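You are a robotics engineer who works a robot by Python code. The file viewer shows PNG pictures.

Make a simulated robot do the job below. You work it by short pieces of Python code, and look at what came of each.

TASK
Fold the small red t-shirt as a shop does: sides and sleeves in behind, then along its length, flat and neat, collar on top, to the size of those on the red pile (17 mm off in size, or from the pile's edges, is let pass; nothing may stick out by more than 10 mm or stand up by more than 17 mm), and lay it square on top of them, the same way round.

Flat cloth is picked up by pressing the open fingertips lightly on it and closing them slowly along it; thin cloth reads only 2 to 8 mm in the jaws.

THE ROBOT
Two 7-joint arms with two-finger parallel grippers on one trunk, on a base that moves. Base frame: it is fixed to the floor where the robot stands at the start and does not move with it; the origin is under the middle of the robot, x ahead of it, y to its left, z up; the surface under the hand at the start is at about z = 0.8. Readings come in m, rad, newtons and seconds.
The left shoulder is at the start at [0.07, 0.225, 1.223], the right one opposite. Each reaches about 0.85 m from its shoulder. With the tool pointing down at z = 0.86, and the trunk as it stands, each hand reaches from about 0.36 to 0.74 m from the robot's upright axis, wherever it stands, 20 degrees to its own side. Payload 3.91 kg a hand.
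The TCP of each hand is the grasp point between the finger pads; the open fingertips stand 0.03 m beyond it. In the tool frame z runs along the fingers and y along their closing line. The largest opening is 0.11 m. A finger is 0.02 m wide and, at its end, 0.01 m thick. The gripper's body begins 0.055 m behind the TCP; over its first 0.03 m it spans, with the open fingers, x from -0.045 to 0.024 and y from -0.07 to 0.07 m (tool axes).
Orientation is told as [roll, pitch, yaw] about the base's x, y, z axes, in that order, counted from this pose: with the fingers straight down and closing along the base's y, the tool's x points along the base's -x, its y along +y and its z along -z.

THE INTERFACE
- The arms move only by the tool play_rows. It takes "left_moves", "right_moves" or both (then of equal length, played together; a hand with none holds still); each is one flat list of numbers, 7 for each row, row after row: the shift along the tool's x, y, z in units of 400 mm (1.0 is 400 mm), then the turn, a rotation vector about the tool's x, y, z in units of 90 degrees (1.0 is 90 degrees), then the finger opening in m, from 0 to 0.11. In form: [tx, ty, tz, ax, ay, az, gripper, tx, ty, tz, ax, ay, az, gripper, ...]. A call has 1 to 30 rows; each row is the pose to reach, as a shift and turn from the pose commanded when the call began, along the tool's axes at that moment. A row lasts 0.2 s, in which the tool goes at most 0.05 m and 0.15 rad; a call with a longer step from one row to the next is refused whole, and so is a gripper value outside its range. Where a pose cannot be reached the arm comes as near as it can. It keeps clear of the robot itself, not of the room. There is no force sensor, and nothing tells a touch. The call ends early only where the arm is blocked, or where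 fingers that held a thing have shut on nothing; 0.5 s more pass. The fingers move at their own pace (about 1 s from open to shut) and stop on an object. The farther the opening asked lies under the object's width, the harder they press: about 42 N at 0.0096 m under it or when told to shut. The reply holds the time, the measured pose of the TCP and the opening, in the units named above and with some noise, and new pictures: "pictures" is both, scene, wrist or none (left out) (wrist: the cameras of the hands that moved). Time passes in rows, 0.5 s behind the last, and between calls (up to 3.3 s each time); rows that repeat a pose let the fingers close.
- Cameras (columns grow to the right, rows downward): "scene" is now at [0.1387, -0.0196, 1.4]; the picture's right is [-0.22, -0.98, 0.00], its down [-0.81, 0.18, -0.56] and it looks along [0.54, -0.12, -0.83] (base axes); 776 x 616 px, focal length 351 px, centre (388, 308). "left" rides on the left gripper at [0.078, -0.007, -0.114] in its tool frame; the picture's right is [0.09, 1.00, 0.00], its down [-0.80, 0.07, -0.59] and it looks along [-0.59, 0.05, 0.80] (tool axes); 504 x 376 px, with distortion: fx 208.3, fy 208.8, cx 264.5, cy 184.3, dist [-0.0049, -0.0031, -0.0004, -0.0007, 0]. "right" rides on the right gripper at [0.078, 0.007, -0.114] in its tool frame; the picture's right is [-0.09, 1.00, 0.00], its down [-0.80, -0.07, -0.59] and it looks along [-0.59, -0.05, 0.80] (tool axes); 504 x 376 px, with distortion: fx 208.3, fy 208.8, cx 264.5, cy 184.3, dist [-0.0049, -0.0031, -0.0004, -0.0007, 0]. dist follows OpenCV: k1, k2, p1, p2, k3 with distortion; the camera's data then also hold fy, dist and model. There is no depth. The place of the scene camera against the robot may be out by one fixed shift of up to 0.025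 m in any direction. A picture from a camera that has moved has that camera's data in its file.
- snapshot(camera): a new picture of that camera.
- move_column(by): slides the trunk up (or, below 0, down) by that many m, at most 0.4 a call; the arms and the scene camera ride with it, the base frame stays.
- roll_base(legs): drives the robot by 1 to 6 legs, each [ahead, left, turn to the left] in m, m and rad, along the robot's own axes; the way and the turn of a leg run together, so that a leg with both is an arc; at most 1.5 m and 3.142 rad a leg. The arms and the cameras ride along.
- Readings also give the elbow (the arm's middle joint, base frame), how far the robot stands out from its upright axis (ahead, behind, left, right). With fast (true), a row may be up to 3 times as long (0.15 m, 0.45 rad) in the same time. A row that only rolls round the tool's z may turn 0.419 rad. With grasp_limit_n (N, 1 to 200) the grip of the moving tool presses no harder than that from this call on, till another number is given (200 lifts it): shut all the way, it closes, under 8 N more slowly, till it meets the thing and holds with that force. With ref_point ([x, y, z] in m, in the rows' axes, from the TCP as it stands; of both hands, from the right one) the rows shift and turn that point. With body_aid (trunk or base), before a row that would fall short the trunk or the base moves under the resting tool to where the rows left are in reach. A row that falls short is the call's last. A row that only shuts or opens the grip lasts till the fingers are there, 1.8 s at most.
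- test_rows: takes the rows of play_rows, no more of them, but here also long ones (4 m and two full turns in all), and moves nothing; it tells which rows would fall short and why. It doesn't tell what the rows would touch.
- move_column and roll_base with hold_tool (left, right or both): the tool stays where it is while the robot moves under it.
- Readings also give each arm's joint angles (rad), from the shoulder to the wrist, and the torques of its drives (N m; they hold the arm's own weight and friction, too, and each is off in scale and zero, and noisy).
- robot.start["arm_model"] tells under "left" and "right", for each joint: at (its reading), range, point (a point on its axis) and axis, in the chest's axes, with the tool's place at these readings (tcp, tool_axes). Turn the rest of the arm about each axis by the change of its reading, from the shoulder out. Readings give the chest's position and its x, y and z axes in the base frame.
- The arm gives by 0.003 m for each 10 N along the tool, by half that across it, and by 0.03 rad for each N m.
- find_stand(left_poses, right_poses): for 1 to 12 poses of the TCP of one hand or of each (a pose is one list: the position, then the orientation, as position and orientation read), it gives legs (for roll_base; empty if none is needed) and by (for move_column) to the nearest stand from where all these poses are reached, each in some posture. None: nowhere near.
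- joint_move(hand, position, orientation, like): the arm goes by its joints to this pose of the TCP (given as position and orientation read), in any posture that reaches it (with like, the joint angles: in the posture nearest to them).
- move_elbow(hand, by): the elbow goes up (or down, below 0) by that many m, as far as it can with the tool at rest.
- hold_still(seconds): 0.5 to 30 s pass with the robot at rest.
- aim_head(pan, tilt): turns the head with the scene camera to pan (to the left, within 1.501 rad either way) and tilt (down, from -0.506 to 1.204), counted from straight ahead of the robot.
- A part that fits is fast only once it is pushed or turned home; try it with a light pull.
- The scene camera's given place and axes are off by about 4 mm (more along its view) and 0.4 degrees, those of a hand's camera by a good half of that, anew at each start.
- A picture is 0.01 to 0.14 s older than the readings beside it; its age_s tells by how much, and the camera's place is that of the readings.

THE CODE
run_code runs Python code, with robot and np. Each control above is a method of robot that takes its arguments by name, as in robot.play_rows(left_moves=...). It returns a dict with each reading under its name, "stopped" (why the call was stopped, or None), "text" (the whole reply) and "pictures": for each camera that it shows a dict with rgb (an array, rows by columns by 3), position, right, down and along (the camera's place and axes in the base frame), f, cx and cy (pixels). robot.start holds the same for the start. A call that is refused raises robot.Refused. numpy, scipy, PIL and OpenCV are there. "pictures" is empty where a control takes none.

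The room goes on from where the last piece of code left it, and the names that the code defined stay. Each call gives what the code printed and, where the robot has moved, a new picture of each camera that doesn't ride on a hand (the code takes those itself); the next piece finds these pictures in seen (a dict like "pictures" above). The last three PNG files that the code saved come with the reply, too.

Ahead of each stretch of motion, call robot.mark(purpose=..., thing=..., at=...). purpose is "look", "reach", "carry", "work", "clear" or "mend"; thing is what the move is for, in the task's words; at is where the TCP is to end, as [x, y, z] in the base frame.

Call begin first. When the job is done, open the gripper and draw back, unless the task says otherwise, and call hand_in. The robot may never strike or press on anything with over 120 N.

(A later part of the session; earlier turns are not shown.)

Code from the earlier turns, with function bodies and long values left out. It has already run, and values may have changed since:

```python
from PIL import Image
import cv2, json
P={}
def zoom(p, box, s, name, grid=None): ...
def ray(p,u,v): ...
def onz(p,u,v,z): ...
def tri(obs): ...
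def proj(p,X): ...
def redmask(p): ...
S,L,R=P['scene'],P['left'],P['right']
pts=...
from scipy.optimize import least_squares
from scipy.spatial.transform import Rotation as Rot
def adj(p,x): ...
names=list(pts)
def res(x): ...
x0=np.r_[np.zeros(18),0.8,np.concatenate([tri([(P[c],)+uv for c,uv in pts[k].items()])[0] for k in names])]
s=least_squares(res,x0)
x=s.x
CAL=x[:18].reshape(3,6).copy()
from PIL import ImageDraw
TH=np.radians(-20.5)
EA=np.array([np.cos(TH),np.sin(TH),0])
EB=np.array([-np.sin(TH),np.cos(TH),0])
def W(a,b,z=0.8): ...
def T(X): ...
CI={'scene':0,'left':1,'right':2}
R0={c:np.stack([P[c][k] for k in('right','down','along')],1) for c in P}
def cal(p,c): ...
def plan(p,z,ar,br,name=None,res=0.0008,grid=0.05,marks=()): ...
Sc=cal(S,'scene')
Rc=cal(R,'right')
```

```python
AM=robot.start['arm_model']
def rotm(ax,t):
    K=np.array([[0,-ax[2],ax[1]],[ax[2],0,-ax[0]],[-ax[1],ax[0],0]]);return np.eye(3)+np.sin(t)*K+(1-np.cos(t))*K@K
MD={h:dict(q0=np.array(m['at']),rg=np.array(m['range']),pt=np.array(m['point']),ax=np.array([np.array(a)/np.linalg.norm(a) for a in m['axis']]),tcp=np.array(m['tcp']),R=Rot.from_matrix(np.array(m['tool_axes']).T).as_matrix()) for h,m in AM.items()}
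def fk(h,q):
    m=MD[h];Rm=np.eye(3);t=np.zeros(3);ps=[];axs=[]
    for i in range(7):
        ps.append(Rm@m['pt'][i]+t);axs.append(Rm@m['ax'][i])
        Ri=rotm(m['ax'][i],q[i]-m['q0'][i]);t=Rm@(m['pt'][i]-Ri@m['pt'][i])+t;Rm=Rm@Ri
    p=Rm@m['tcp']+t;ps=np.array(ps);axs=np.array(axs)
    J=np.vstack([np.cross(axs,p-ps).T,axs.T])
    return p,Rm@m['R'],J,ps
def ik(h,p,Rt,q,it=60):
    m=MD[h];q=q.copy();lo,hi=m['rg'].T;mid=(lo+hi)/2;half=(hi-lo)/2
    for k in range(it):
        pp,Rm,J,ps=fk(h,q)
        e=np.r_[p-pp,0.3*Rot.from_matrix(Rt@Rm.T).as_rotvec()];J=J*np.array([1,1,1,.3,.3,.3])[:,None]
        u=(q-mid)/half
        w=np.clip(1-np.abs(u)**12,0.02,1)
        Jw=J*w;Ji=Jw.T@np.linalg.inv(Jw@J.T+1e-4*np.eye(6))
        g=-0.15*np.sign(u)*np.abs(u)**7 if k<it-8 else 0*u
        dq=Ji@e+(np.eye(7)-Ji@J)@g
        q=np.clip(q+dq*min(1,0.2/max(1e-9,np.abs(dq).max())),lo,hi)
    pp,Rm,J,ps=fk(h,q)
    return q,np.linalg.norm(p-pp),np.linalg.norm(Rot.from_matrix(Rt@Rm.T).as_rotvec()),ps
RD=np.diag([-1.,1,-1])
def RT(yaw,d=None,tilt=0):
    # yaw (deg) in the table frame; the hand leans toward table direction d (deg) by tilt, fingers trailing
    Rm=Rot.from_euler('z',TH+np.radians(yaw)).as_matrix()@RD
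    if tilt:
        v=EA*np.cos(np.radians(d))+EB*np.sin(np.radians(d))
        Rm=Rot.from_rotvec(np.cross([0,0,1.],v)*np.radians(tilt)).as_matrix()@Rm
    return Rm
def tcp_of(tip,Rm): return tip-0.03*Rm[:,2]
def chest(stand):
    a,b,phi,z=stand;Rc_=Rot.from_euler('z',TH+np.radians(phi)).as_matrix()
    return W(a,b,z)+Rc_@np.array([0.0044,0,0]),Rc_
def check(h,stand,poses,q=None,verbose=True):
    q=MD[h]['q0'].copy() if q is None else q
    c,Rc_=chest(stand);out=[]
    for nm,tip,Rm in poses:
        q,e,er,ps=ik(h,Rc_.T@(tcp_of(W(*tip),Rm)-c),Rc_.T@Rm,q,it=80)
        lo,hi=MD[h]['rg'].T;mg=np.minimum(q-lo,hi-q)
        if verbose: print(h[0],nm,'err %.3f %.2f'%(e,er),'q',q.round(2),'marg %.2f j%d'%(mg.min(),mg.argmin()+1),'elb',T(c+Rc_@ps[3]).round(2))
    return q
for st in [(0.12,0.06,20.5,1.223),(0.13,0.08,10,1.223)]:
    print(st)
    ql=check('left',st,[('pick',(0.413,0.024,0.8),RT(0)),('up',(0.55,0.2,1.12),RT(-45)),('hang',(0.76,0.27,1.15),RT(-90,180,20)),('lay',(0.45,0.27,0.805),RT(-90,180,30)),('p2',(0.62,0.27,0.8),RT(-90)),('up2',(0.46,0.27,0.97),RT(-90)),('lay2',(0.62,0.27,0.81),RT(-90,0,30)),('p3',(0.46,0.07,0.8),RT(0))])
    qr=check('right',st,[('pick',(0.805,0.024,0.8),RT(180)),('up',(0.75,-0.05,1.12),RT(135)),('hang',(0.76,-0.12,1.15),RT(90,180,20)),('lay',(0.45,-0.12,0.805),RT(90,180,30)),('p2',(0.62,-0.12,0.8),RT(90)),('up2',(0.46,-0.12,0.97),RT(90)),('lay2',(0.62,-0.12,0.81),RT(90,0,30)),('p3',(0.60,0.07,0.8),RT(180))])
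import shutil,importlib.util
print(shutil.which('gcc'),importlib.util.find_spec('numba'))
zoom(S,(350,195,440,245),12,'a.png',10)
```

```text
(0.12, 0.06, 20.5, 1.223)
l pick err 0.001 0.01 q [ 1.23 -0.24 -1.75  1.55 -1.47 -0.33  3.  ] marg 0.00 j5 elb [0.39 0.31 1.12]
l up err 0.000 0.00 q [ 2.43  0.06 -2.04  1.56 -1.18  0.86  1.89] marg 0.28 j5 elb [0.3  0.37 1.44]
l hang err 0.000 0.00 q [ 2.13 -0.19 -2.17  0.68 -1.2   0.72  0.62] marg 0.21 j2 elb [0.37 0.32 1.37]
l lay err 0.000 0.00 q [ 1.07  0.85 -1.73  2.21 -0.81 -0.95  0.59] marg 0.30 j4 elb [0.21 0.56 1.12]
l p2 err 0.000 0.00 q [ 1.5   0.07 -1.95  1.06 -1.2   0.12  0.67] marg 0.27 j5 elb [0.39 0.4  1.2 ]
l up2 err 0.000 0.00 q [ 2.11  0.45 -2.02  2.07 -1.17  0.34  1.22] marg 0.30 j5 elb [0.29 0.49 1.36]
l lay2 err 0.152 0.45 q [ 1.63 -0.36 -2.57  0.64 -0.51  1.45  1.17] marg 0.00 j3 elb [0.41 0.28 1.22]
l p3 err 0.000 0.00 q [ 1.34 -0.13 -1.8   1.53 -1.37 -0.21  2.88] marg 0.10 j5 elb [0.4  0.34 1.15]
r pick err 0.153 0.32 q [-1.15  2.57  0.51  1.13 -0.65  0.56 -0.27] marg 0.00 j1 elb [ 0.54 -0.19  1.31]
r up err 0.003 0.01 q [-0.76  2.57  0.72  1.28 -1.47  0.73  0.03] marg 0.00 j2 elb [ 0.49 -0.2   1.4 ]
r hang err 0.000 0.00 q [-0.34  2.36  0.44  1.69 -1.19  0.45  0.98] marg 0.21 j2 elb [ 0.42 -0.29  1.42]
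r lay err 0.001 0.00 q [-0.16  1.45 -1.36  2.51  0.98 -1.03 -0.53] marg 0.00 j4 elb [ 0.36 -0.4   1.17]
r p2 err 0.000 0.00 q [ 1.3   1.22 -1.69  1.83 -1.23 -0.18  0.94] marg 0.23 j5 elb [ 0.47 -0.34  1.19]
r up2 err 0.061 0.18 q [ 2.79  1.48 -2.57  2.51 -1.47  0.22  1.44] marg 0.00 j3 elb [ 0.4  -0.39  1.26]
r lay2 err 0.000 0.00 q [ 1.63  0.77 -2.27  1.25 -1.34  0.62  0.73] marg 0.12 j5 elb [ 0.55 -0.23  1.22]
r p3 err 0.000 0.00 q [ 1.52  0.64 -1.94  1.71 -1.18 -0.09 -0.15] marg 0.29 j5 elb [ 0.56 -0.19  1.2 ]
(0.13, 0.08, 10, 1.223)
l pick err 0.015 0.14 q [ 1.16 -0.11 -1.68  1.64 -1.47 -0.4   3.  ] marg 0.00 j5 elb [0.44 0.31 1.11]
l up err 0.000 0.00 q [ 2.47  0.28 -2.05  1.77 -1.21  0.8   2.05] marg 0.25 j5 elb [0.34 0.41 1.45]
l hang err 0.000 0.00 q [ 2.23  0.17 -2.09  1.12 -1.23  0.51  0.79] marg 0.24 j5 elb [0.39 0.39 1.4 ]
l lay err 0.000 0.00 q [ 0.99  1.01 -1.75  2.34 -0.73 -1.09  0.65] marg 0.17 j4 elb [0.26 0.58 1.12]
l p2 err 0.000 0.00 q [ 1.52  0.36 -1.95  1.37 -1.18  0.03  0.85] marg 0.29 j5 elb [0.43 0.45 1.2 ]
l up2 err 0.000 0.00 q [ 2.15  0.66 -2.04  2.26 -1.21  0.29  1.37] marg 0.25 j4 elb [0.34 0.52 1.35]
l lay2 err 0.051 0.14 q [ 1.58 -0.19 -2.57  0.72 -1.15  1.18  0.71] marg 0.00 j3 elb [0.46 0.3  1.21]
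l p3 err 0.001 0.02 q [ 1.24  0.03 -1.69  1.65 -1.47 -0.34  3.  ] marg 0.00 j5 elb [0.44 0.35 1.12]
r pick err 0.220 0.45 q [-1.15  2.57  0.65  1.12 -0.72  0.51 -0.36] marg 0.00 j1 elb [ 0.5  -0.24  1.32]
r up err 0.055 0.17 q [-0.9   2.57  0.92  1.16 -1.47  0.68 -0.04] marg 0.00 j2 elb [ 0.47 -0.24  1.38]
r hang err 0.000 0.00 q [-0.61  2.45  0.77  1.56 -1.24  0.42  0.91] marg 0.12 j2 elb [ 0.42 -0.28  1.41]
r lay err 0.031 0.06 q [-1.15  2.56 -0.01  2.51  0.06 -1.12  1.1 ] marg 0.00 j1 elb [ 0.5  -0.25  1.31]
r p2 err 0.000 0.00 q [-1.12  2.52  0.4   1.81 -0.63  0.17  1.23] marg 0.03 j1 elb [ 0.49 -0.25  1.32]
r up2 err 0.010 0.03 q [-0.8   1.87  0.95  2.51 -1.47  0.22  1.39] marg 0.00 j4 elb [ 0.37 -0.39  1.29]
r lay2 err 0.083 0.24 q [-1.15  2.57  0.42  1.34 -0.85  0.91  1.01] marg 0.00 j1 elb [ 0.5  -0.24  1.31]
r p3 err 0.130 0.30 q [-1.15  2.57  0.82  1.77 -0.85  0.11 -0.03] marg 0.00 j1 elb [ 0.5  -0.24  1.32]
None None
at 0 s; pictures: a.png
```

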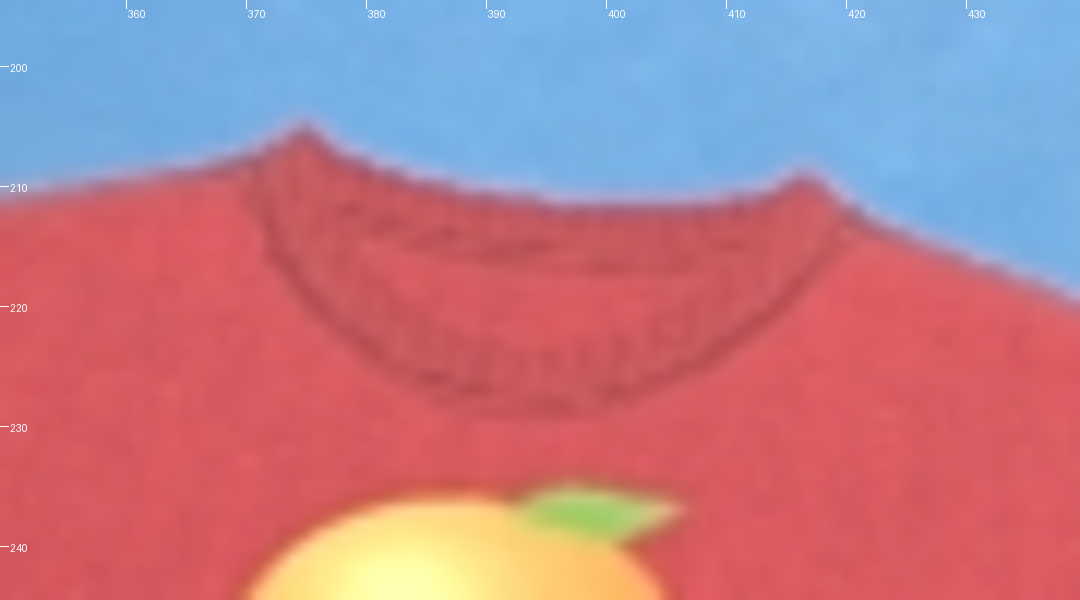

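```python
def seed(q7): return np.array([1.6,0.6,-1.9,1.6,-1.1,0.1,q7])
def marg(h,stand,tip,Rm,q7,verbose=False):
    c,Rc_=chest(stand)
    q,e,er,ps=ik(h,Rc_.T@(tcp_of(W(*tip),Rm)-c),Rc_.T@Rm,seed(q7),it=50)
    lo,hi=MD[h]['rg'].T;mg=np.minimum(q-lo,hi-q)
    if e>0.001 or er>0.005: return '  X%.2f '%(e+0.1*er)
    return '%.2f(j%d)'%(mg.min(),mg.argmin()+1)
print('pick1: right line, CW')
for z in (1.223,1.30):
  for phi in (10,20.5,30):
    for a0 in (0.10,0.13):
      for b0 in (0.0,0.06,0.12):
        st=(a0,b0,phi,z)
        print(st,marg('left',st,(0.413,0.024,0.8),RT(0),2.5),marg('left',st,(0.413,0.024,0.8),RT(180),-0.5),marg('right',st,(0.805,0.024,0.8),RT(180),-0.2))
```

```text
pick1: right line, CW
(0.1, 0.0, 10, 1.223)   X0.01  0.31(j5)   X0.07 
(0.1, 0.06, 10, 1.223)   X0.01  0.26(j2)   X0.04 
(0.1, 0.12, 10, 1.223)   X0.01  0.10(j2)   X0.02 
(0.13, 0.0, 10, 1.223)   X0.02  0.31(j5)   X0.03 
(0.13, 0.06, 10, 1.223)   X0.03  0.25(j2) 0.06(j3)
(0.13, 0.12, 10, 1.223)   X0.03  0.09(j2) 0.28(j5)
(0.1, 0.0, 20.5, 1.223) 0.06(j7) 0.27(j2)   X0.00 
(0.1, 0.06, 20.5, 1.223) 0.00(j7) 0.11(j2) 0.30(j5)
(0.1, 0.12, 20.5, 1.223)   X0.02    X0.02  0.25(j5)
(0.13, 0.0, 20.5, 1.223) 0.00(j5) 0.28(j2) 0.25(j5)
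(0.13, 0.06, 20.5, 1.223)   X0.01  0.11(j2) 0.26(j5)
(0.13, 0.12, 20.5, 1.223)   X0.01    X0.02  0.27(j5)
(0.1, 0.0, 30, 1.223) 0.11(j5) 0.13(j2) 0.25(j5)
(0.1, 0.06, 30, 1.223)   X0.00    X0.00  0.27(j5)
(0.1, 0.12, 30, 1.223)   X0.10    X0.10  0.27(j5)
(0.13, 0.0, 30, 1.223) 0.08(j5) 0.14(j2) 0.27(j5)
(0.13, 0.06, 30, 1.223) 0.00(j2) 0.00(j2) 0.27(j5)
(0.13, 0.12, 30, 1.223)   X0.09    X0.09  0.28(j5)
(0.1, 0.0, 10, 1.3) 0.11(j5) 0.29(j5)   X0.09 
(0.1, 0.06, 10, 1.3) 0.08(j5) 0.26(j5)   X0.06 
(0.1, 0.12, 10, 1.3) 0.07(j5) 0.12(j2)   X0.05 
(0.13, 0.0, 10, 1.3) 0.07(j5) 0.29(j5)   X0.06 
(0.13, 0.06, 10, 1.3) 0.04(j5) 0.25(j5)   X0.03 
(0.13, 0.12, 10, 1.3) 0.04(j5) 0.13(j2)   X0.01 
(0.1, 0.0, 20.5, 1.3) 0.14(j5) 0.26(j5)   X0.04 
(0.1, 0.06, 20.5, 1.3) 0.10(j5) 0.14(j2)   X0.01 
(0.1, 0.12, 20.5, 1.3) 0.00(j2)   X0.00  0.17(j3)
(0.13, 0.0, 20.5, 1.3) 0.12(j5) 0.26(j5) 0.05(j3)
(0.13, 0.06, 20.5, 1.3) 0.08(j5) 0.15(j2) 0.34(j4)
(0.13, 0.12, 20.5, 1.3) 0.02(j2) 0.01(j2) 0.35(j5)
(0.1, 0.0, 30, 1.3) 0.14(j5) 0.16(j2) 0.26(j4)
(0.1, 0.06, 30, 1.3) 0.03(j2) 0.02(j2) 0.36(j5)
(0.1, 0.12, 30, 1.3) 0.04(j2) 0.04(j2) 0.38(j5)
(0.13, 0.0, 30, 1.3) 0.13(j5) 0.18(j2) 0.35(j5)
(0.13, 0.06, 30, 1.3) 0.05(j2) 0.05(j2) 0.37(j5)
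(0.13, 0.12, 30, 1.3) 0.09(j2) 0.08(j2) 0.39(j5)
at 0 s; pictures: none, as the robot has not moved
```

```python
robot.mark(purpose="reach",thing="small red t-shirt",at=W(0.805,0.024,0.83).round(3).tolist())
r=robot.roll_base(legs=[[0.13,-0.035,0.0]])
print(r['text']);last=r
p=r['pictures']['scene'];print({k:v for k,v in p.items() if k!='rgb'})
Sc=cal(p,'scene')
plan(Sc,0.803,(0.3,0.95),(-0.5,0.5),'a.png',res=0.0007)
```

```text
clock: 2.0
left_position: [0.6024, 0.0973, 1.1201]
left_orientation: [0.002, 0.005, 0.002]
left_finger_gap: 0.11
left_joint angles: [2.389, 0.483, -2.112, 1.787, -1.316, 0.667, 2.763]
left_joint torques: [13.15, 0.48, 9.14, -5.51, -0.07, -0.1, 0.06]
left_elbow: [0.396, 0.315, 1.416]
right_position: [0.5428, -0.3437, 1.1247]
right_orientation: [0.004, 0.002, 0.0]
right_finger_gap: 0.11
right_joint angles: [-0.239, 2.327, 0.449, 2.044, -1.278, 0.689, 2.419]
right_joint torques: [7.68, 7.54, 4.3, -2.71, -0.11, 0.0, 0.01]
right_elbow: [0.27, -0.472, 1.425]
trunk travel left (down, up): [-0.718, 0.222]
robot x, y, heading: [0.1294, -0.0339, 0.002]
stands out: [0.52, 0.26, 0.42, 0.52]
chest position: [0.1375, -0.0358, 1.2228]
chest axes: [[1.0, 0.0014, -0.0049], [-0.0014, 1.0, 0.001], [0.0049, -0.001, 1.0]]
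head pan, tilt: [-0.218, 0.977]
{'position': array([ 0.272 , -0.0544,  1.3997]), 'right': array([-0.2156, -0.9765,  0.    ]), 'down': array([-0.8123,  0.1793, -0.555 ]), 'along': array([ 0.542 , -0.1197, -0.8318]), 'f': 351.1, 'cx': 388.0, 'cy': 308.0, 'age_s': 0.081}
at 2 s; pictures: scene, a.png
```

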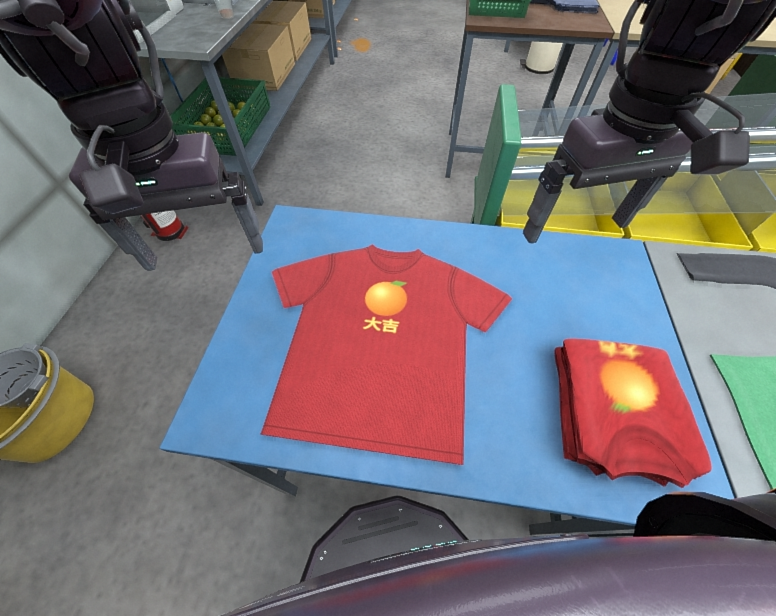

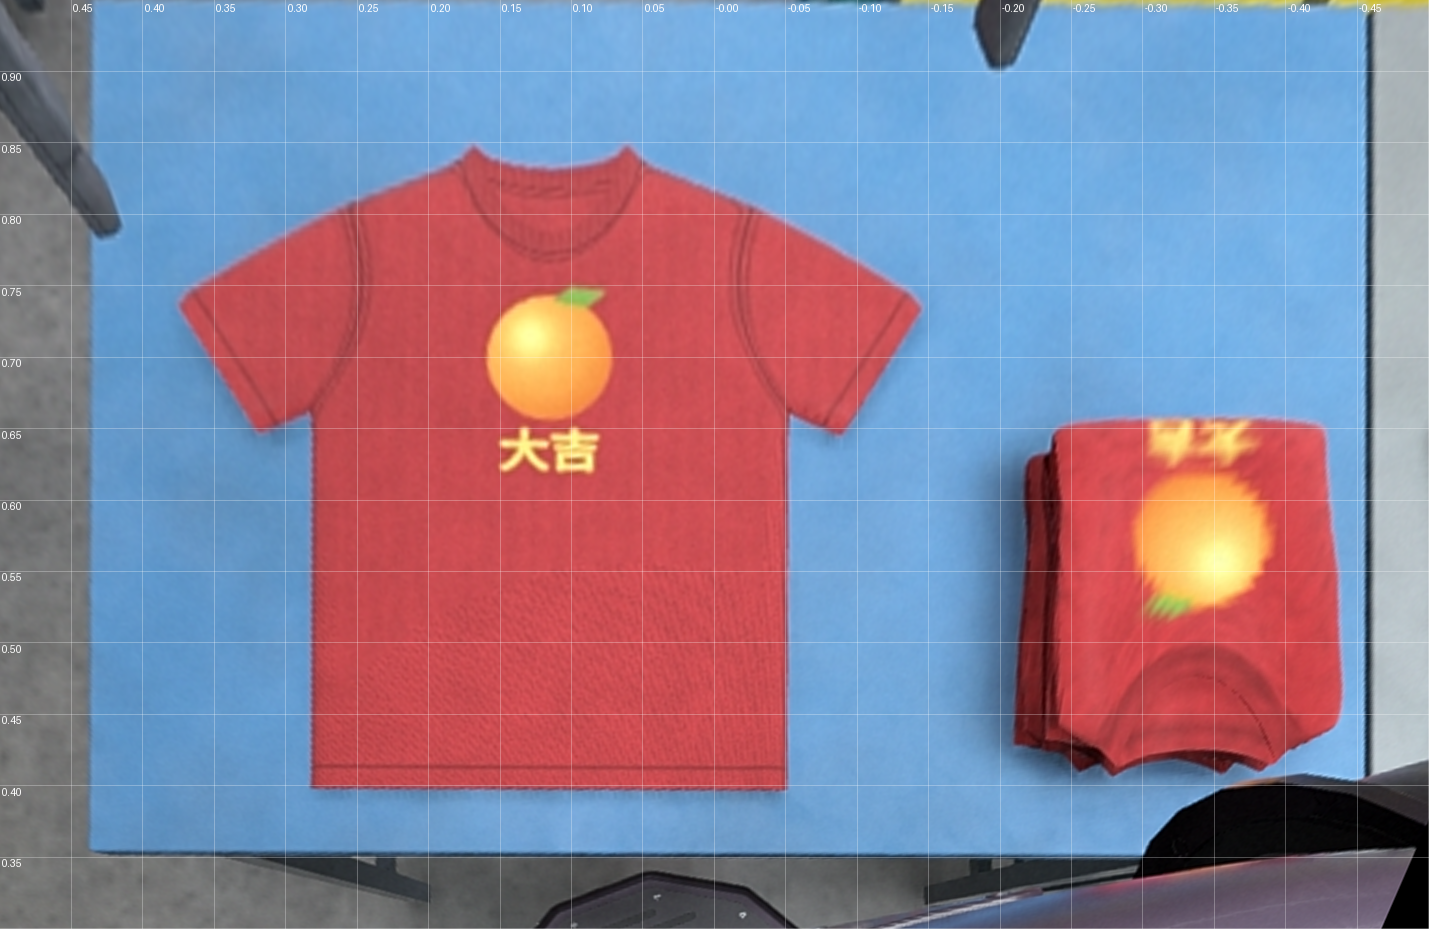

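```python
from scipy.interpolate import CubicSpline, PchipInterpolator
from scipy.spatial.transform import Slerp
def Rof(o): return Rot.from_euler('xyz',o).as_matrix()@RD
def Oof(Rm): return Rot.from_matrix(Rm@RD.T).as_euler('xyz')
CMD={};GR={'left':0.11,'right':0.11}
def sync(r,hs=('left','right')):
    for h in hs: CMD[h]=(np.array(r[h+'_position']),Rof(r[h+'_orientation']))
sync(last)
def tipof(h,r=None):
    if r is None: p,Rm=CMD[h]
    else: p,Rm=np.array(r[h+'_position']),Rof(r[h+'_orientation'])
    return T(p+0.03*Rm[:,2])
def rows(h,seq,frm=None):
    p0,R0_=frm or CMD[h];out=[]
    for tip,Rm,g in seq:
        p=tcp_of(W(*tip),Rm)
        out+=list(R0_.T@(p-p0)/0.4)+list(Rot.from_matrix(R0_.T@Rm).as_rotvec()/(np.pi/2))+[float(g)]
    return [float(v) for v in out]
def steps(h,seq):
    ps=[CMD[h][0]]+[tcp_of(W(*t),Rm) for t,Rm,g in seq];Rs=[CMD[h][1]]+[s[1] for s in seq]
    return max(np.linalg.norm(np.diff(ps,axis=0),axis=1)).round(4),round(max(Rot.from_matrix(Rs[i].T@Rs[i+1]).magnitude() for i in range(len(seq))),3)
def test(left=None,right=None):
    kw={h+'_moves':rows(h,s) for h,s in(('left',left),('right',right)) if s}
    print({h:(len(s),steps(h,s)) for h,s in(('left',left),('right',right)) if s})
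    r=robot.test_rows(**kw);print(r['text']);return r
def show(r):
    print('t',r.get('clock'),'stopped',r['stopped'],'chest',r['chest position'])
    for h in('left','right'):
        Rm=Rof(r[h+'_orientation'])
        print(h,'tip',tipof(h,r),'cmd',tipof(h),'rot err',Rot.from_matrix(Rm@CMD[h][1].T).as_rotvec().round(3),'gap',r[h+'_finger_gap'],'\n   q',r[h+'_joint angles'],'tau',r[h+'_joint torques'])
def play(left=None,right=None,**kw):
    global last
    for h,s in(('left',left),('right',right)):
        if s: kw[h+'_moves']=rows(h,s)
    r=robot.play_rows(**kw);last=r
    for h,s in(('left',left),('right',right)):
        if s: CMD[h]=(tcp_of(W(*s[-1][0]),s[-1][1]),s[-1][1]);GR[h]=s[-1][2]
    show(r)
    if r['stopped']: print(r['text'])
    return r
def ease(n,k=0.5):
    u=np.arange(1,n+1)/n;return (1-k)*u+k*(1-np.cos(np.pi*u))/2
def line(h,tip,Rm,g,n,via=None,k=0.5):
    t0=tipof(h);sl=Slerp([0,1],Rot.from_matrix([CMD[h][1],Rm]));tip=np.array(tip,float);out=[]
    for u in ease(n,k):
        t=t0+(tip-t0)*u if via is None else (1-u)**2*t0+2*u*(1-u)*np.array(via)+u*u*tip
        out.append((t,sl(min(u,1)).as_matrix(),g))
    return out
def stand_now(r):
    c=T(np.array(r['chest position']));return (c[0]-0.004,c[1],np.degrees(r['robot x, y, heading'][2]-TH),c[2])
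print(stand_now(last))
BF=0.1145-0.091
sl=line('left',(0.413,BF,0.80),RT(0),0.05,12,via=(0.413,BF,1.0))
test(left=sl)
qr=check('right',stand_now(last),[('pre',(0.803,BF,0.88),RT(180)),('pick',(0.803,BF,0.8),RT(180))],q=seed(-0.2))
ql=check('left',stand_now(last),[('pick',(0.413,BF,0.8),RT(0))],q=seed(2.5))
```

```text
(np.float64(0.1373298502707436), np.float64(0.014620650548084141), np.float64(20.614591559026167), np.float64(1.2228))
{'left': (12, (np.float64(0.0482), 0.038))}
left hand would fall short: row 4, 5, 6, 7, 8, 9, 10, 11, 12 (row 4: joint 5, 7 at its end (1 is at the shoulder); short by 0.05 m and 0.035 rad; another posture of the arm reaches the last pose; with body_aid the robot looks for a place from which the rows are in reach)
r pre err 0.000 0.00 q [ 1.68  0.35 -2.08  0.9  -1.26  0.37 -0.63] marg 0.21 j5 elb [ 0.58 -0.15  1.25]
r pick err 0.000 0.00 q [ 1.46  0.29 -1.95  0.69 -1.22  0.24 -0.75] marg 0.25 j5 elb [ 0.58 -0.13  1.18]
l pick err 0.003 0.03 q [ 1.23 -0.08 -1.75  1.73 -1.47 -0.35  3.  ] marg 0.00 j5 elb [0.4  0.31 1.12]
at 2 s; pictures: scene
```

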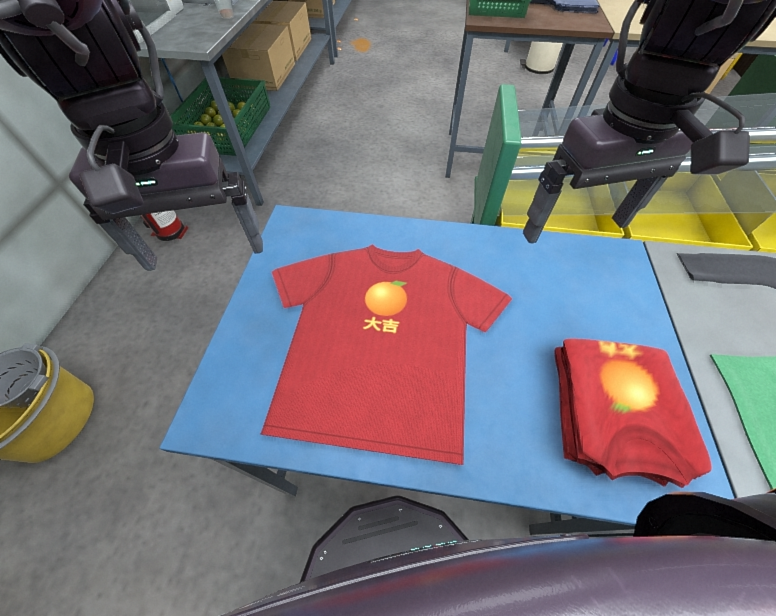

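```python
def yline(h,tip,y0,y1,g,n,via=None,k=0.2):
    t0=tipof(h);tip=np.array(tip,float);out=[]
    for u,v in zip(ease(n,0.7),ease(n,k)):
        t=t0+(tip-t0)*u if via is None else (1-u)**2*t0+2*u*(1-u)*np.array(via)+u*u*tip
        out.append((t,RT(y0+(y1-y0)*v),g))
    return out
sl=yline('left',(0.413,BF,0.80),20.5,-180,0.05,27,via=(0.44,BF,1.0))
test(left=sl)
st=stand_now(last)
ql=check('left',st,[('pick',(0.413,BF,0.8),RT(180)),('up',(0.43,0.06,0.95),RT(175)),('up',(0.55,0.2,1.12),RT(135)),('hang',(0.72,0.26,1.15),RT(95)),('hang',(0.76,0.27,1.15),RT(90,180,20)),('mid',(0.6,0.27,0.98),RT(90,180,25)),('lay',(0.43,0.27,0.805),RT(90,180,30))],q=seed(-0.5))
qr=check('right',st,[('pick',(0.803,BF,0.8),RT(180)),('up',(0.80,0.0,0.95),RT(175)),('up',(0.8,-0.08,1.12),RT(135)),('hang',(0.76,-0.12,1.15),RT(90,180,20)),('mid',(0.6,-0.12,0.98),RT(90,180,25)),('lay',(0.43,-0.12,0.805),RT(90,180,30))],q=seed(-0.5))
```

```text
{'left': (27, (np.float64(0.023), 0.144))}
left hand would fall short: row 24 (row 24: joint 5, 7 at its end (1 is at the shoulder); short by 0.006 m and 3.543 rad; another posture of the arm reaches the last pose; with body_aid the robot looks for a place from which the rows are in reach)
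l pick err 0.000 0.00 q [ 1.52 -0.17 -1.97  1.79 -1.19 -0.13  0.02] marg 0.23 j2 elb [0.42 0.29 1.2 ]
l up err 0.000 0.00 q [ 2.08 -0.02 -1.87  2.04 -1.07  0.32  0.05] marg 0.38 j2 elb [0.38 0.32 1.37]
l up err 0.000 0.00 q [ 2.45  0.2  -2.07  1.68 -1.19  0.83 -1.3 ] marg 0.27 j5 elb [0.29 0.36 1.45]
l hang err 0.064 0.16 q [ 2.24 -0.31 -2.57  0.71 -1.01  1.4  -2.35] marg 0.00 j3 elb [0.38 0.24 1.39]
l hang err 0.000 0.00 q [ 2.2  -0.02 -2.2   0.9  -1.11  0.7  -2.47] marg 0.35 j5 elb [0.36 0.32 1.39]
l mid err 0.000 0.00 q [ 1.93  0.61 -1.91  1.95 -1.1  -0.13 -2.18] marg 0.37 j5 elb [0.29 0.48 1.31]
l lay err 0.000 0.00 q [ 1.37  1.04 -2.14  2.32 -0.48 -0.87 -2.72] marg 0.19 j4 elb [0.19 0.54 1.18]
r pick err 0.000 0.00 q [ 1.46  0.29 -1.95  0.69 -1.22  0.24 -0.75] marg 0.25 j5 elb [ 0.58 -0.13  1.18]
r up err 0.000 0.00 q [ 1.88  0.42 -2.18  1.06 -1.29  0.48 -0.51] marg 0.18 j5 elb [ 0.57 -0.18  1.3 ]
r up err 0.000 0.00 q [ 2.29  0.42 -2.49  1.04 -1.47  0.83 -0.07] marg 0.00 j5 elb [ 0.53 -0.2   1.4 ]
r hang err 0.000 0.00 q [ 2.62  0.86 -2.35  1.72 -1.39  0.32  1.04] marg 0.07 j5 elb [ 0.47 -0.33  1.4 ]
r mid err 0.000 0.00 q [ 2.33  1.25 -2.24  2.51 -1.42 -0.26  1.55] marg 0.00 j4 elb [ 0.46 -0.4   1.29]
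r lay err 0.000 0.00 q [ 0.43  1.12 -1.46  2.51 -1.35 -1.53  1.61] marg 0.00 j4 elb [ 0.43 -0.39  1.09]
at 2 s; pictures: scene
```

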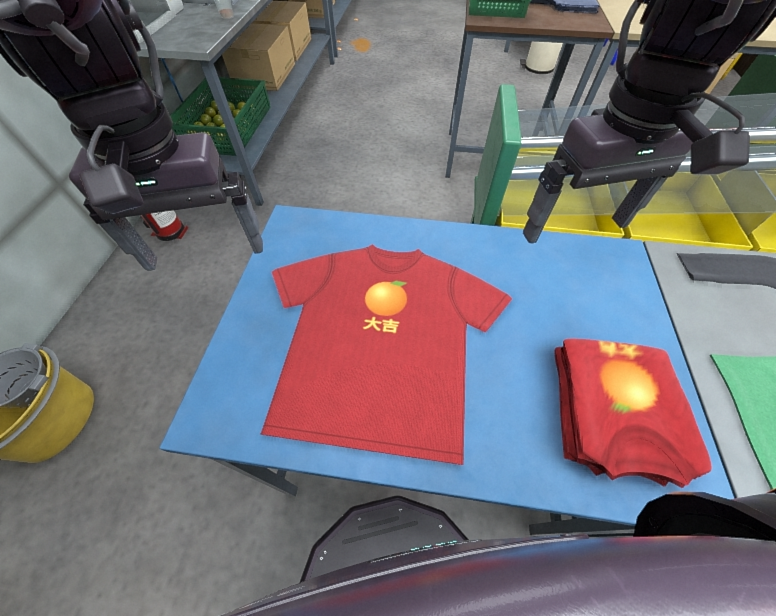

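```python
def rows(h,seq,frm=None):
    p0,R0_=frm or CMD[h];out=[];prev=np.zeros(3)
    for tip,Rm,g in seq:
        p=tcp_of(W(*tip),Rm);v=Rot.from_matrix(R0_.T@Rm).as_rotvec();n=np.linalg.norm(v)
        if n>1e-6:
            alt=v*(n-2*np.pi)/n
            if np.linalg.norm(alt-prev)<np.linalg.norm(v-prev): v=alt
        prev=v
        out+=list(R0_.T@(p-p0)/0.4)+list(v/(np.pi/2))+[float(g)]
    return [float(v) for v in out]
test(left=sl)
AS=0.803;AH=0.413
robot.mark(purpose="reach",thing="small red t-shirt",at=W(AS,BF,0.83).round(3).tolist())
Rm=RT(180);pp=tcp_of(W(AS-0.01,BF-0.01,0.90),Rm)
r=robot.joint_move(hand='right',position=pp.tolist(),orientation=Oof(Rm).tolist(),like=[1.72,0.38,-2.08,0.95,-1.24,0.38,-0.6]);last=r
CMD['right']=(pp,Rm);show(r)
p=robot.snapshot(camera='right')['pictures']['right'];R1=p
Image.fromarray(p['rgb']).resize((1008,752),Image.LANCZOS).save('a.png')
plan(cal(p,'right'),0.803,(0.6,0.92),(-0.2,0.25),'b.png',res=0.0005,marks=[[(0.6607,-0.052),(0.6465,-0.09),(0.7363,-0.1447),(0.8076,-0.0213),(0.836,0.05),(0.8468,0.0595)]])
```

```text
{'left': (27, (np.float64(0.023), 0.144))}
every row is in reach
t 7.2 stopped None chest [0.1374, -0.035, 1.2211]
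left tip [0.5286 0.3026 1.0906] cmd [0.53   0.3021 1.0901] rot err [-0.002 -0.003  0.   ] gap 0.11 
   q [2.395, 0.485, -2.108, 1.791, -1.318, 0.668, 2.765] tau [12.34, 0.03, 8.58, -5.68, 0.01, -0.03, 0.01]
right tip [0.7921 0.0138 0.9002] cmd [0.793  0.0135 0.9   ] rot err [ 0.005 -0.002  0.001] gap 0.11 
   q [1.74, 0.443, -2.033, 1.056, -1.295, 0.323, -0.59] tau [15.33, -0.55, 4.61, -1.39, -0.04, -0.04, -0.03]
at 7 s; pictures: scene, a.png, b.png
```

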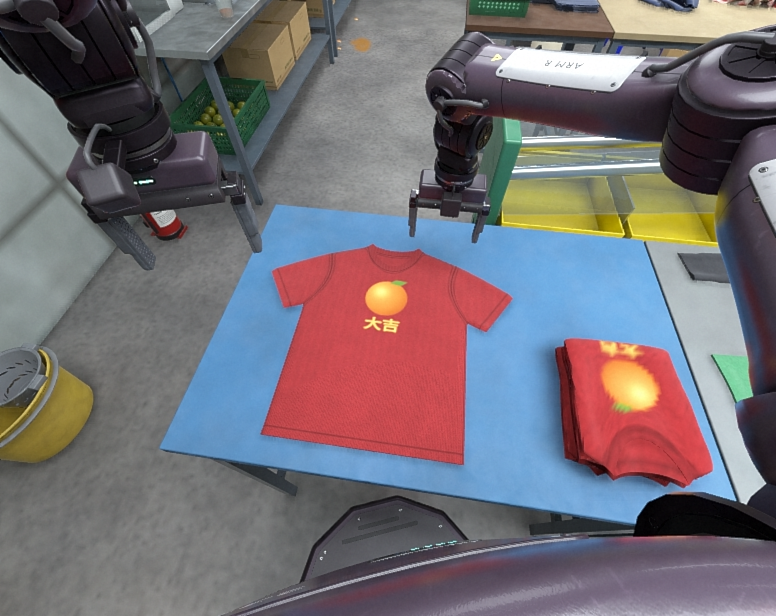

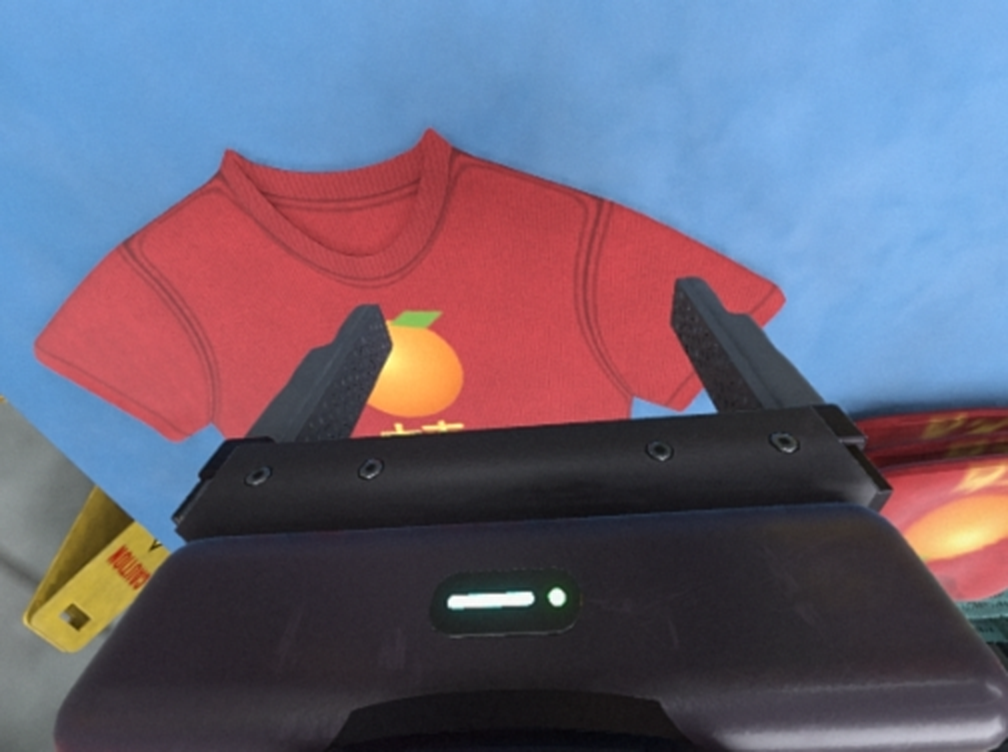

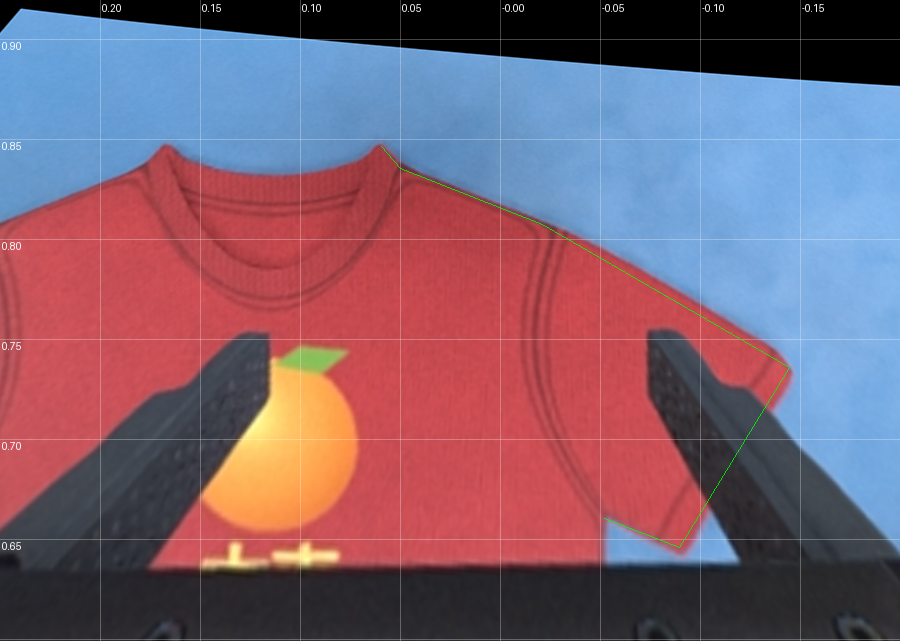

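```python
sync(last,['left'])
sl=yline('left',(AH,BF,0.815),20.5,-180,0.05,27,via=(0.43,BF,1.0))
sr=line('right',(AS,BF,0.815),RT(180),0.05,27,k=1.0)
t=test(left=sl,right=sr)
if 'every row' in t['text']:
    r=play(left=sl,right=sr,pictures='wrist')
def wr(r=None,name='w.png',s=2):
    ims=[]
    for c in('left','right'):
        p=robot.snapshot(camera=c)['pictures'][c];WP[c]=p
        ims.append(Image.fromarray(p['rgb']).crop((0,0,504,260)).resize((504*s,260*s),Image.LANCZOS))
    im=Image.new('RGB',(504*s,520*s));im.paste(ims[0],(0,0));im.paste(ims[1],(0,260*s));im.save(name)
WP={}
wr()
```

```text
{'left': (27, (np.float64(0.0229), 0.144)), 'right': (27, (np.float64(0.005), 0.0))}
every row is in reach
t 13.6 stopped None chest [0.1372, -0.0363, 1.2227]
left tip [0.4115 0.0238 0.8156] cmd [0.413  0.0235 0.815 ] rot err [ 0.003  0.001 -0.002] gap 0.0503 
   q [1.773, -0.258, -2.082, 1.876, -0.981, 0.024, 0.157] tau [10.25, 2.9, 8.87, 0.31, 0.14, -0.14, -0.04]
right tip [0.8035 0.0234 0.8143] cmd [0.803  0.0235 0.815 ] rot err [0.001 0.002 0.002] gap 0.0496 
   q [1.553, 0.309, -2.087, 0.812, -1.164, 0.335, -0.635] tau [15.79, -0.17, 3.57, -1.28, -0.01, -0.04, -0.03]
at 14 s; pictures: scene, w.png
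```

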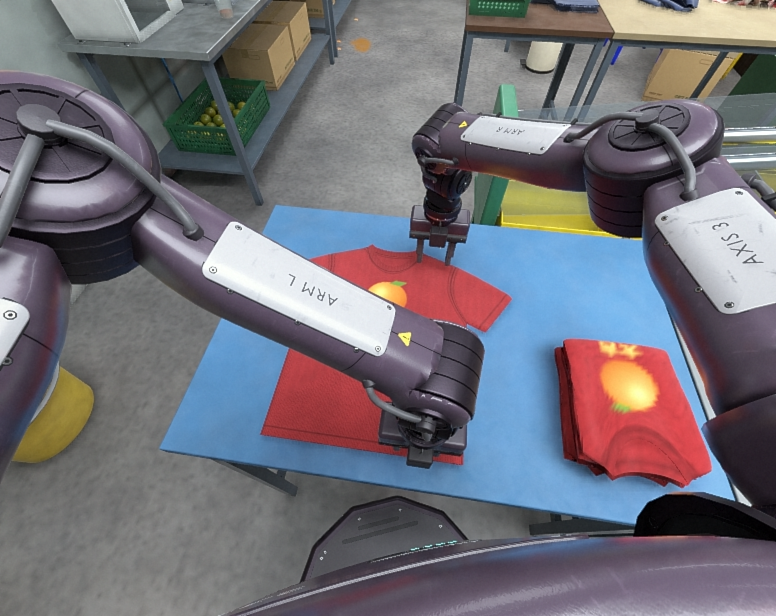

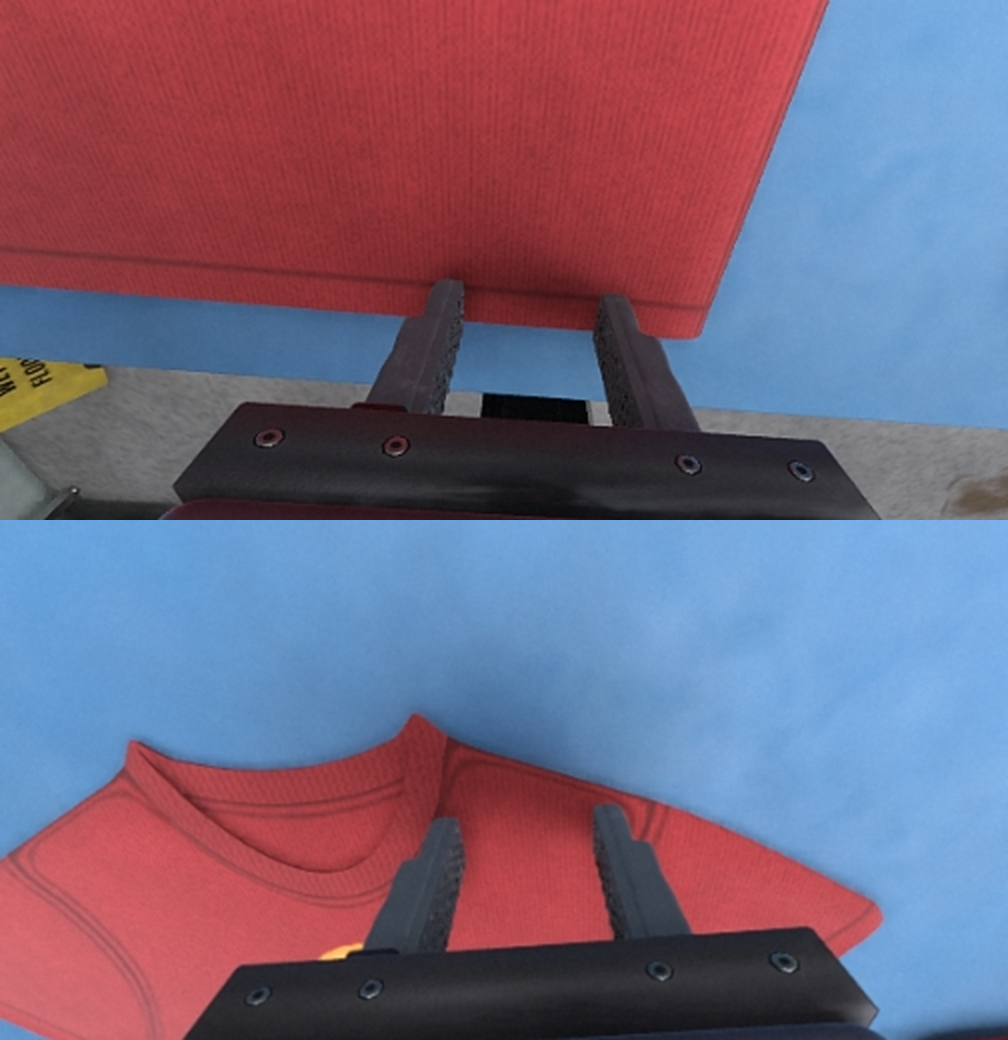

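```python
def corners(p,thr=15,eps=1.2,amin=1500):
    m=(redmask(p)>thr).astype(np.uint8)
    cs,_=cv2.findContours(m,cv2.RETR_EXTERNAL,cv2.CHAIN_APPROX_NONE)
    return [cv2.approxPolyDP(k,eps,True)[:,0].tolist() for k in cs if cv2.contourArea(k)>amin]
print(corners(WP['right']));print(corners(R1));print(corners(WP['left']))
for z in(0.799,0.803,0.807):
    print(z,[T(onz(cal(WP['right'],'right'),*uv,z)) for uv in[(65.5,110),(207,96),(441.5,198)]],T(onz(cal(WP['left'],'left'),349.5,169,z)))
    print('  ',[T(onz(cal(R1,'right'),*uv,z)) for uv in[(113,74),(214.5,63.5),(393,149)]])
zoom(WP['left'],(180,110,400,200),6,'a.png',20)
```

```text
[[[15, 295], [0, 321], [0, 336], [18, 346], [27, 346], [47, 328], [53, 320], [53, 317], [33, 304], [25, 301], [18, 295]], [[458, 268], [456, 272], [462, 277], [462, 280], [469, 288], [476, 293], [476, 297], [479, 300], [491, 295], [497, 297], [486, 302], [481, 302], [481, 305], [486, 310], [487, 315], [503, 337], [503, 259], [474, 262]], [[440, 196], [435, 190], [359, 152], [330, 141], [235, 114], [224, 109], [209, 97], [207, 97], [196, 110], [175, 119], [144, 125], [113, 125], [83, 119], [69, 111], [65, 111], [62, 124], [53, 133], [0, 170], [0, 248], [40, 265], [53, 273], [57, 273], [75, 263], [78, 263], [90, 273], [93, 270], [88, 264], [118, 224], [122, 222], [170, 220], [180, 215], [195, 185], [199, 173], [209, 167], [213, 155], [218, 148], [226, 148], [229, 151], [232, 168], [229, 187], [222, 214], [224, 216], [305, 210], [307, 205], [296, 159], [296, 144], [302, 141], [306, 141], [311, 145], [317, 160], [323, 160], [326, 163], [330, 176], [347, 207], [402, 203], [405, 204], [417, 218], [419, 218], [440, 201]]]
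[[[48, 243], [45, 244], [10, 308], [13, 314], [31, 326], [38, 326], [53, 314], [69, 298], [84, 278], [84, 276], [72, 264], [65, 260]], [[429, 210], [427, 212], [433, 218], [432, 228], [440, 235], [441, 240], [445, 244], [439, 256], [446, 262], [452, 272], [476, 300], [485, 300], [495, 298], [503, 294], [503, 204], [482, 204]], [[391, 147], [384, 140], [322, 107], [237, 79], [226, 74], [216, 65], [213, 65], [205, 75], [192, 81], [172, 86], [138, 85], [126, 82], [113, 75], [110, 85], [103, 92], [57, 124], [41, 140], [19, 168], [17, 175], [22, 182], [72, 210], [86, 220], [89, 220], [104, 211], [106, 211], [113, 219], [121, 219], [144, 191], [152, 178], [156, 174], [164, 172], [178, 153], [188, 152], [195, 174], [175, 215], [175, 219], [304, 211], [314, 209], [316, 198], [340, 205], [352, 192], [336, 163], [336, 153], [339, 139], [350, 139], [364, 156], [374, 157], [379, 163], [389, 155], [391, 152]]]
[[[85, 279], [94, 285], [96, 282], [98, 284], [96, 288], [99, 284], [101, 284], [103, 288], [98, 291], [99, 292], [102, 290], [102, 295], [111, 295], [112, 293], [113, 295], [115, 294], [117, 298], [120, 298], [124, 294], [125, 296], [122, 298], [128, 295], [131, 299], [133, 296], [133, 299], [136, 297], [140, 299], [139, 301], [143, 301], [143, 306], [144, 304], [146, 305], [153, 303], [157, 305], [158, 308], [166, 311], [173, 309], [186, 313], [189, 311], [190, 312], [191, 310], [197, 313], [200, 310], [202, 311], [201, 312], [203, 310], [210, 309], [211, 311], [216, 310], [220, 314], [224, 311], [227, 315], [233, 315], [238, 313], [236, 309], [238, 307], [242, 311], [248, 313], [305, 315], [311, 311], [316, 303], [314, 302], [314, 298], [316, 296], [319, 301], [320, 299], [323, 301], [322, 298], [324, 296], [323, 297], [320, 294], [314, 296], [301, 282], [303, 280], [301, 278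], [303, 274], [309, 269], [312, 270], [316, 267], [321, 268], [326, 265], [336, 263], [281, 259], [257, 260], [256, 258], [243, 257], [240, 259], [248, 258], [250, 262], [246, 264], [242, 262], [236, 264], [234, 261], [231, 263], [219, 263], [219, 260], [217, 262], [211, 261], [210, 259], [207, 260], [206, 259], [208, 257], [213, 256], [215, 258], [218, 256], [97, 250], [87, 255], [92, 259], [90, 262], [92, 267], [89, 268], [91, 271], [89, 271], [90, 272], [87, 274]], [[0, 141], [210, 158], [212, 157], [216, 143], [219, 140], [226, 139], [230, 140], [232, 143], [231, 158], [234, 160], [297, 164], [300, 148], [309, 147], [315, 152], [321, 167], [337, 169], [347, 168], [350, 165], [413, 0], [0, 0]]]
0.799 [array([0.8478, 0.1708, 0.799 ]), array([0.8479, 0.0617, 0.799 ]), array([ 0.7319, -0.1498,  0.799 ])] [ 0.3937 -0.0548  0.799 ]
   [array([0.848 , 0.1703, 0.799 ]), array([0.8479, 0.0609, 0.799 ]), array([ 0.7329, -0.1489,  0.799 ])]
0.803 [array([0.8486, 0.1669, 0.803 ]), array([0.8487, 0.0606, 0.803 ]), array([ 0.7356, -0.1456,  0.803 ])] [ 0.396  -0.0527  0.803 ]
   [array([0.8483, 0.1676, 0.803 ]), array([0.8483, 0.06  , 0.803 ]), array([ 0.7351, -0.1464,  0.803 ])]
0.807 [array([0.8495, 0.1631, 0.807 ]), array([0.8496, 0.0594, 0.807 ]), array([ 0.7394, -0.1414,  0.807 ])] [ 0.3984 -0.0505  0.807 ]
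   [array([0.8487, 0.165 , 0.807 ]), array([0.8487, 0.0592, 0.807 ]), array([ 0.7374, -0.1438,  0.807 ])]
at 14 s; pictures: a.png
```

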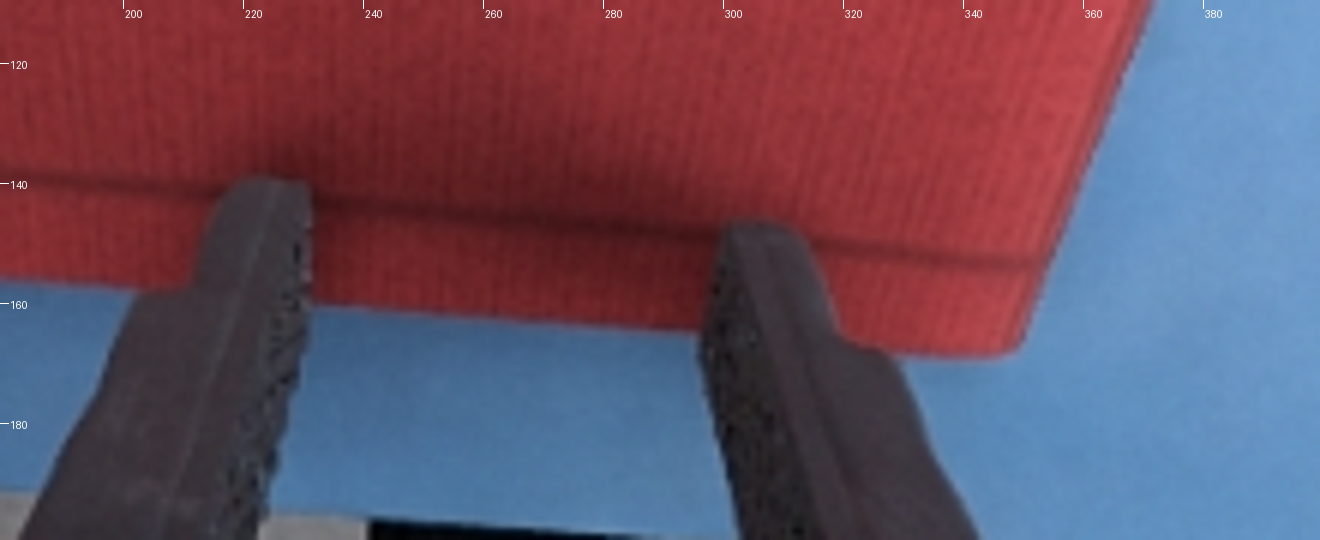

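```python
def force(h,r0,r1):
    q=np.array(r1[h+'_joint angles']);J=fk(h,q)[2][:3]
    dt=np.array(r1[h+'_joint torques'])-np.array(r0[h+'_joint torques'])
    w=np.array([.3,.3,.3,.5,2,2,1])
    return -np.linalg.lstsq(J.T*w[:,None],dt*w,rcond=None)[0]
r0=last
r=play(left=line('left',(AH,BF,0.799),RT(180),0.05,4),right=line('right',(AS,BF,0.799),RT(180),0.05,4))
for h in CMD: print(h,force(h,r0,r))
wr()
```

```text
t 14.9 stopped None chest [0.1357, -0.0356, 1.2236]
left tip [0.4111 0.0234 0.8026] cmd [0.413  0.0235 0.799 ] rot err [ 0.002 -0.001 -0.002] gap 0.0503 
   q [1.632, -0.215, -2.042, 1.827, -1.087, -0.063, 0.082] tau [8.98, 0.12, 7.21, 0.45, 0.2, -0.46, 0.0]
right tip [0.803  0.0238 0.8013] cmd [0.803  0.0235 0.799 ] rot err [ 0.002 -0.001  0.002] gap 0.0496 
   q [1.522, 0.291, -2.096, 0.773, -1.138, 0.34, -0.642] tau [13.27, -0.08, 2.36, -1.27, 0.21, -0.18, -0.04]
left [-0.66    0.8613  7.842 ]
right [-1.2444  0.306   5.3573]
at 15 s; pictures: scene, w.png
```

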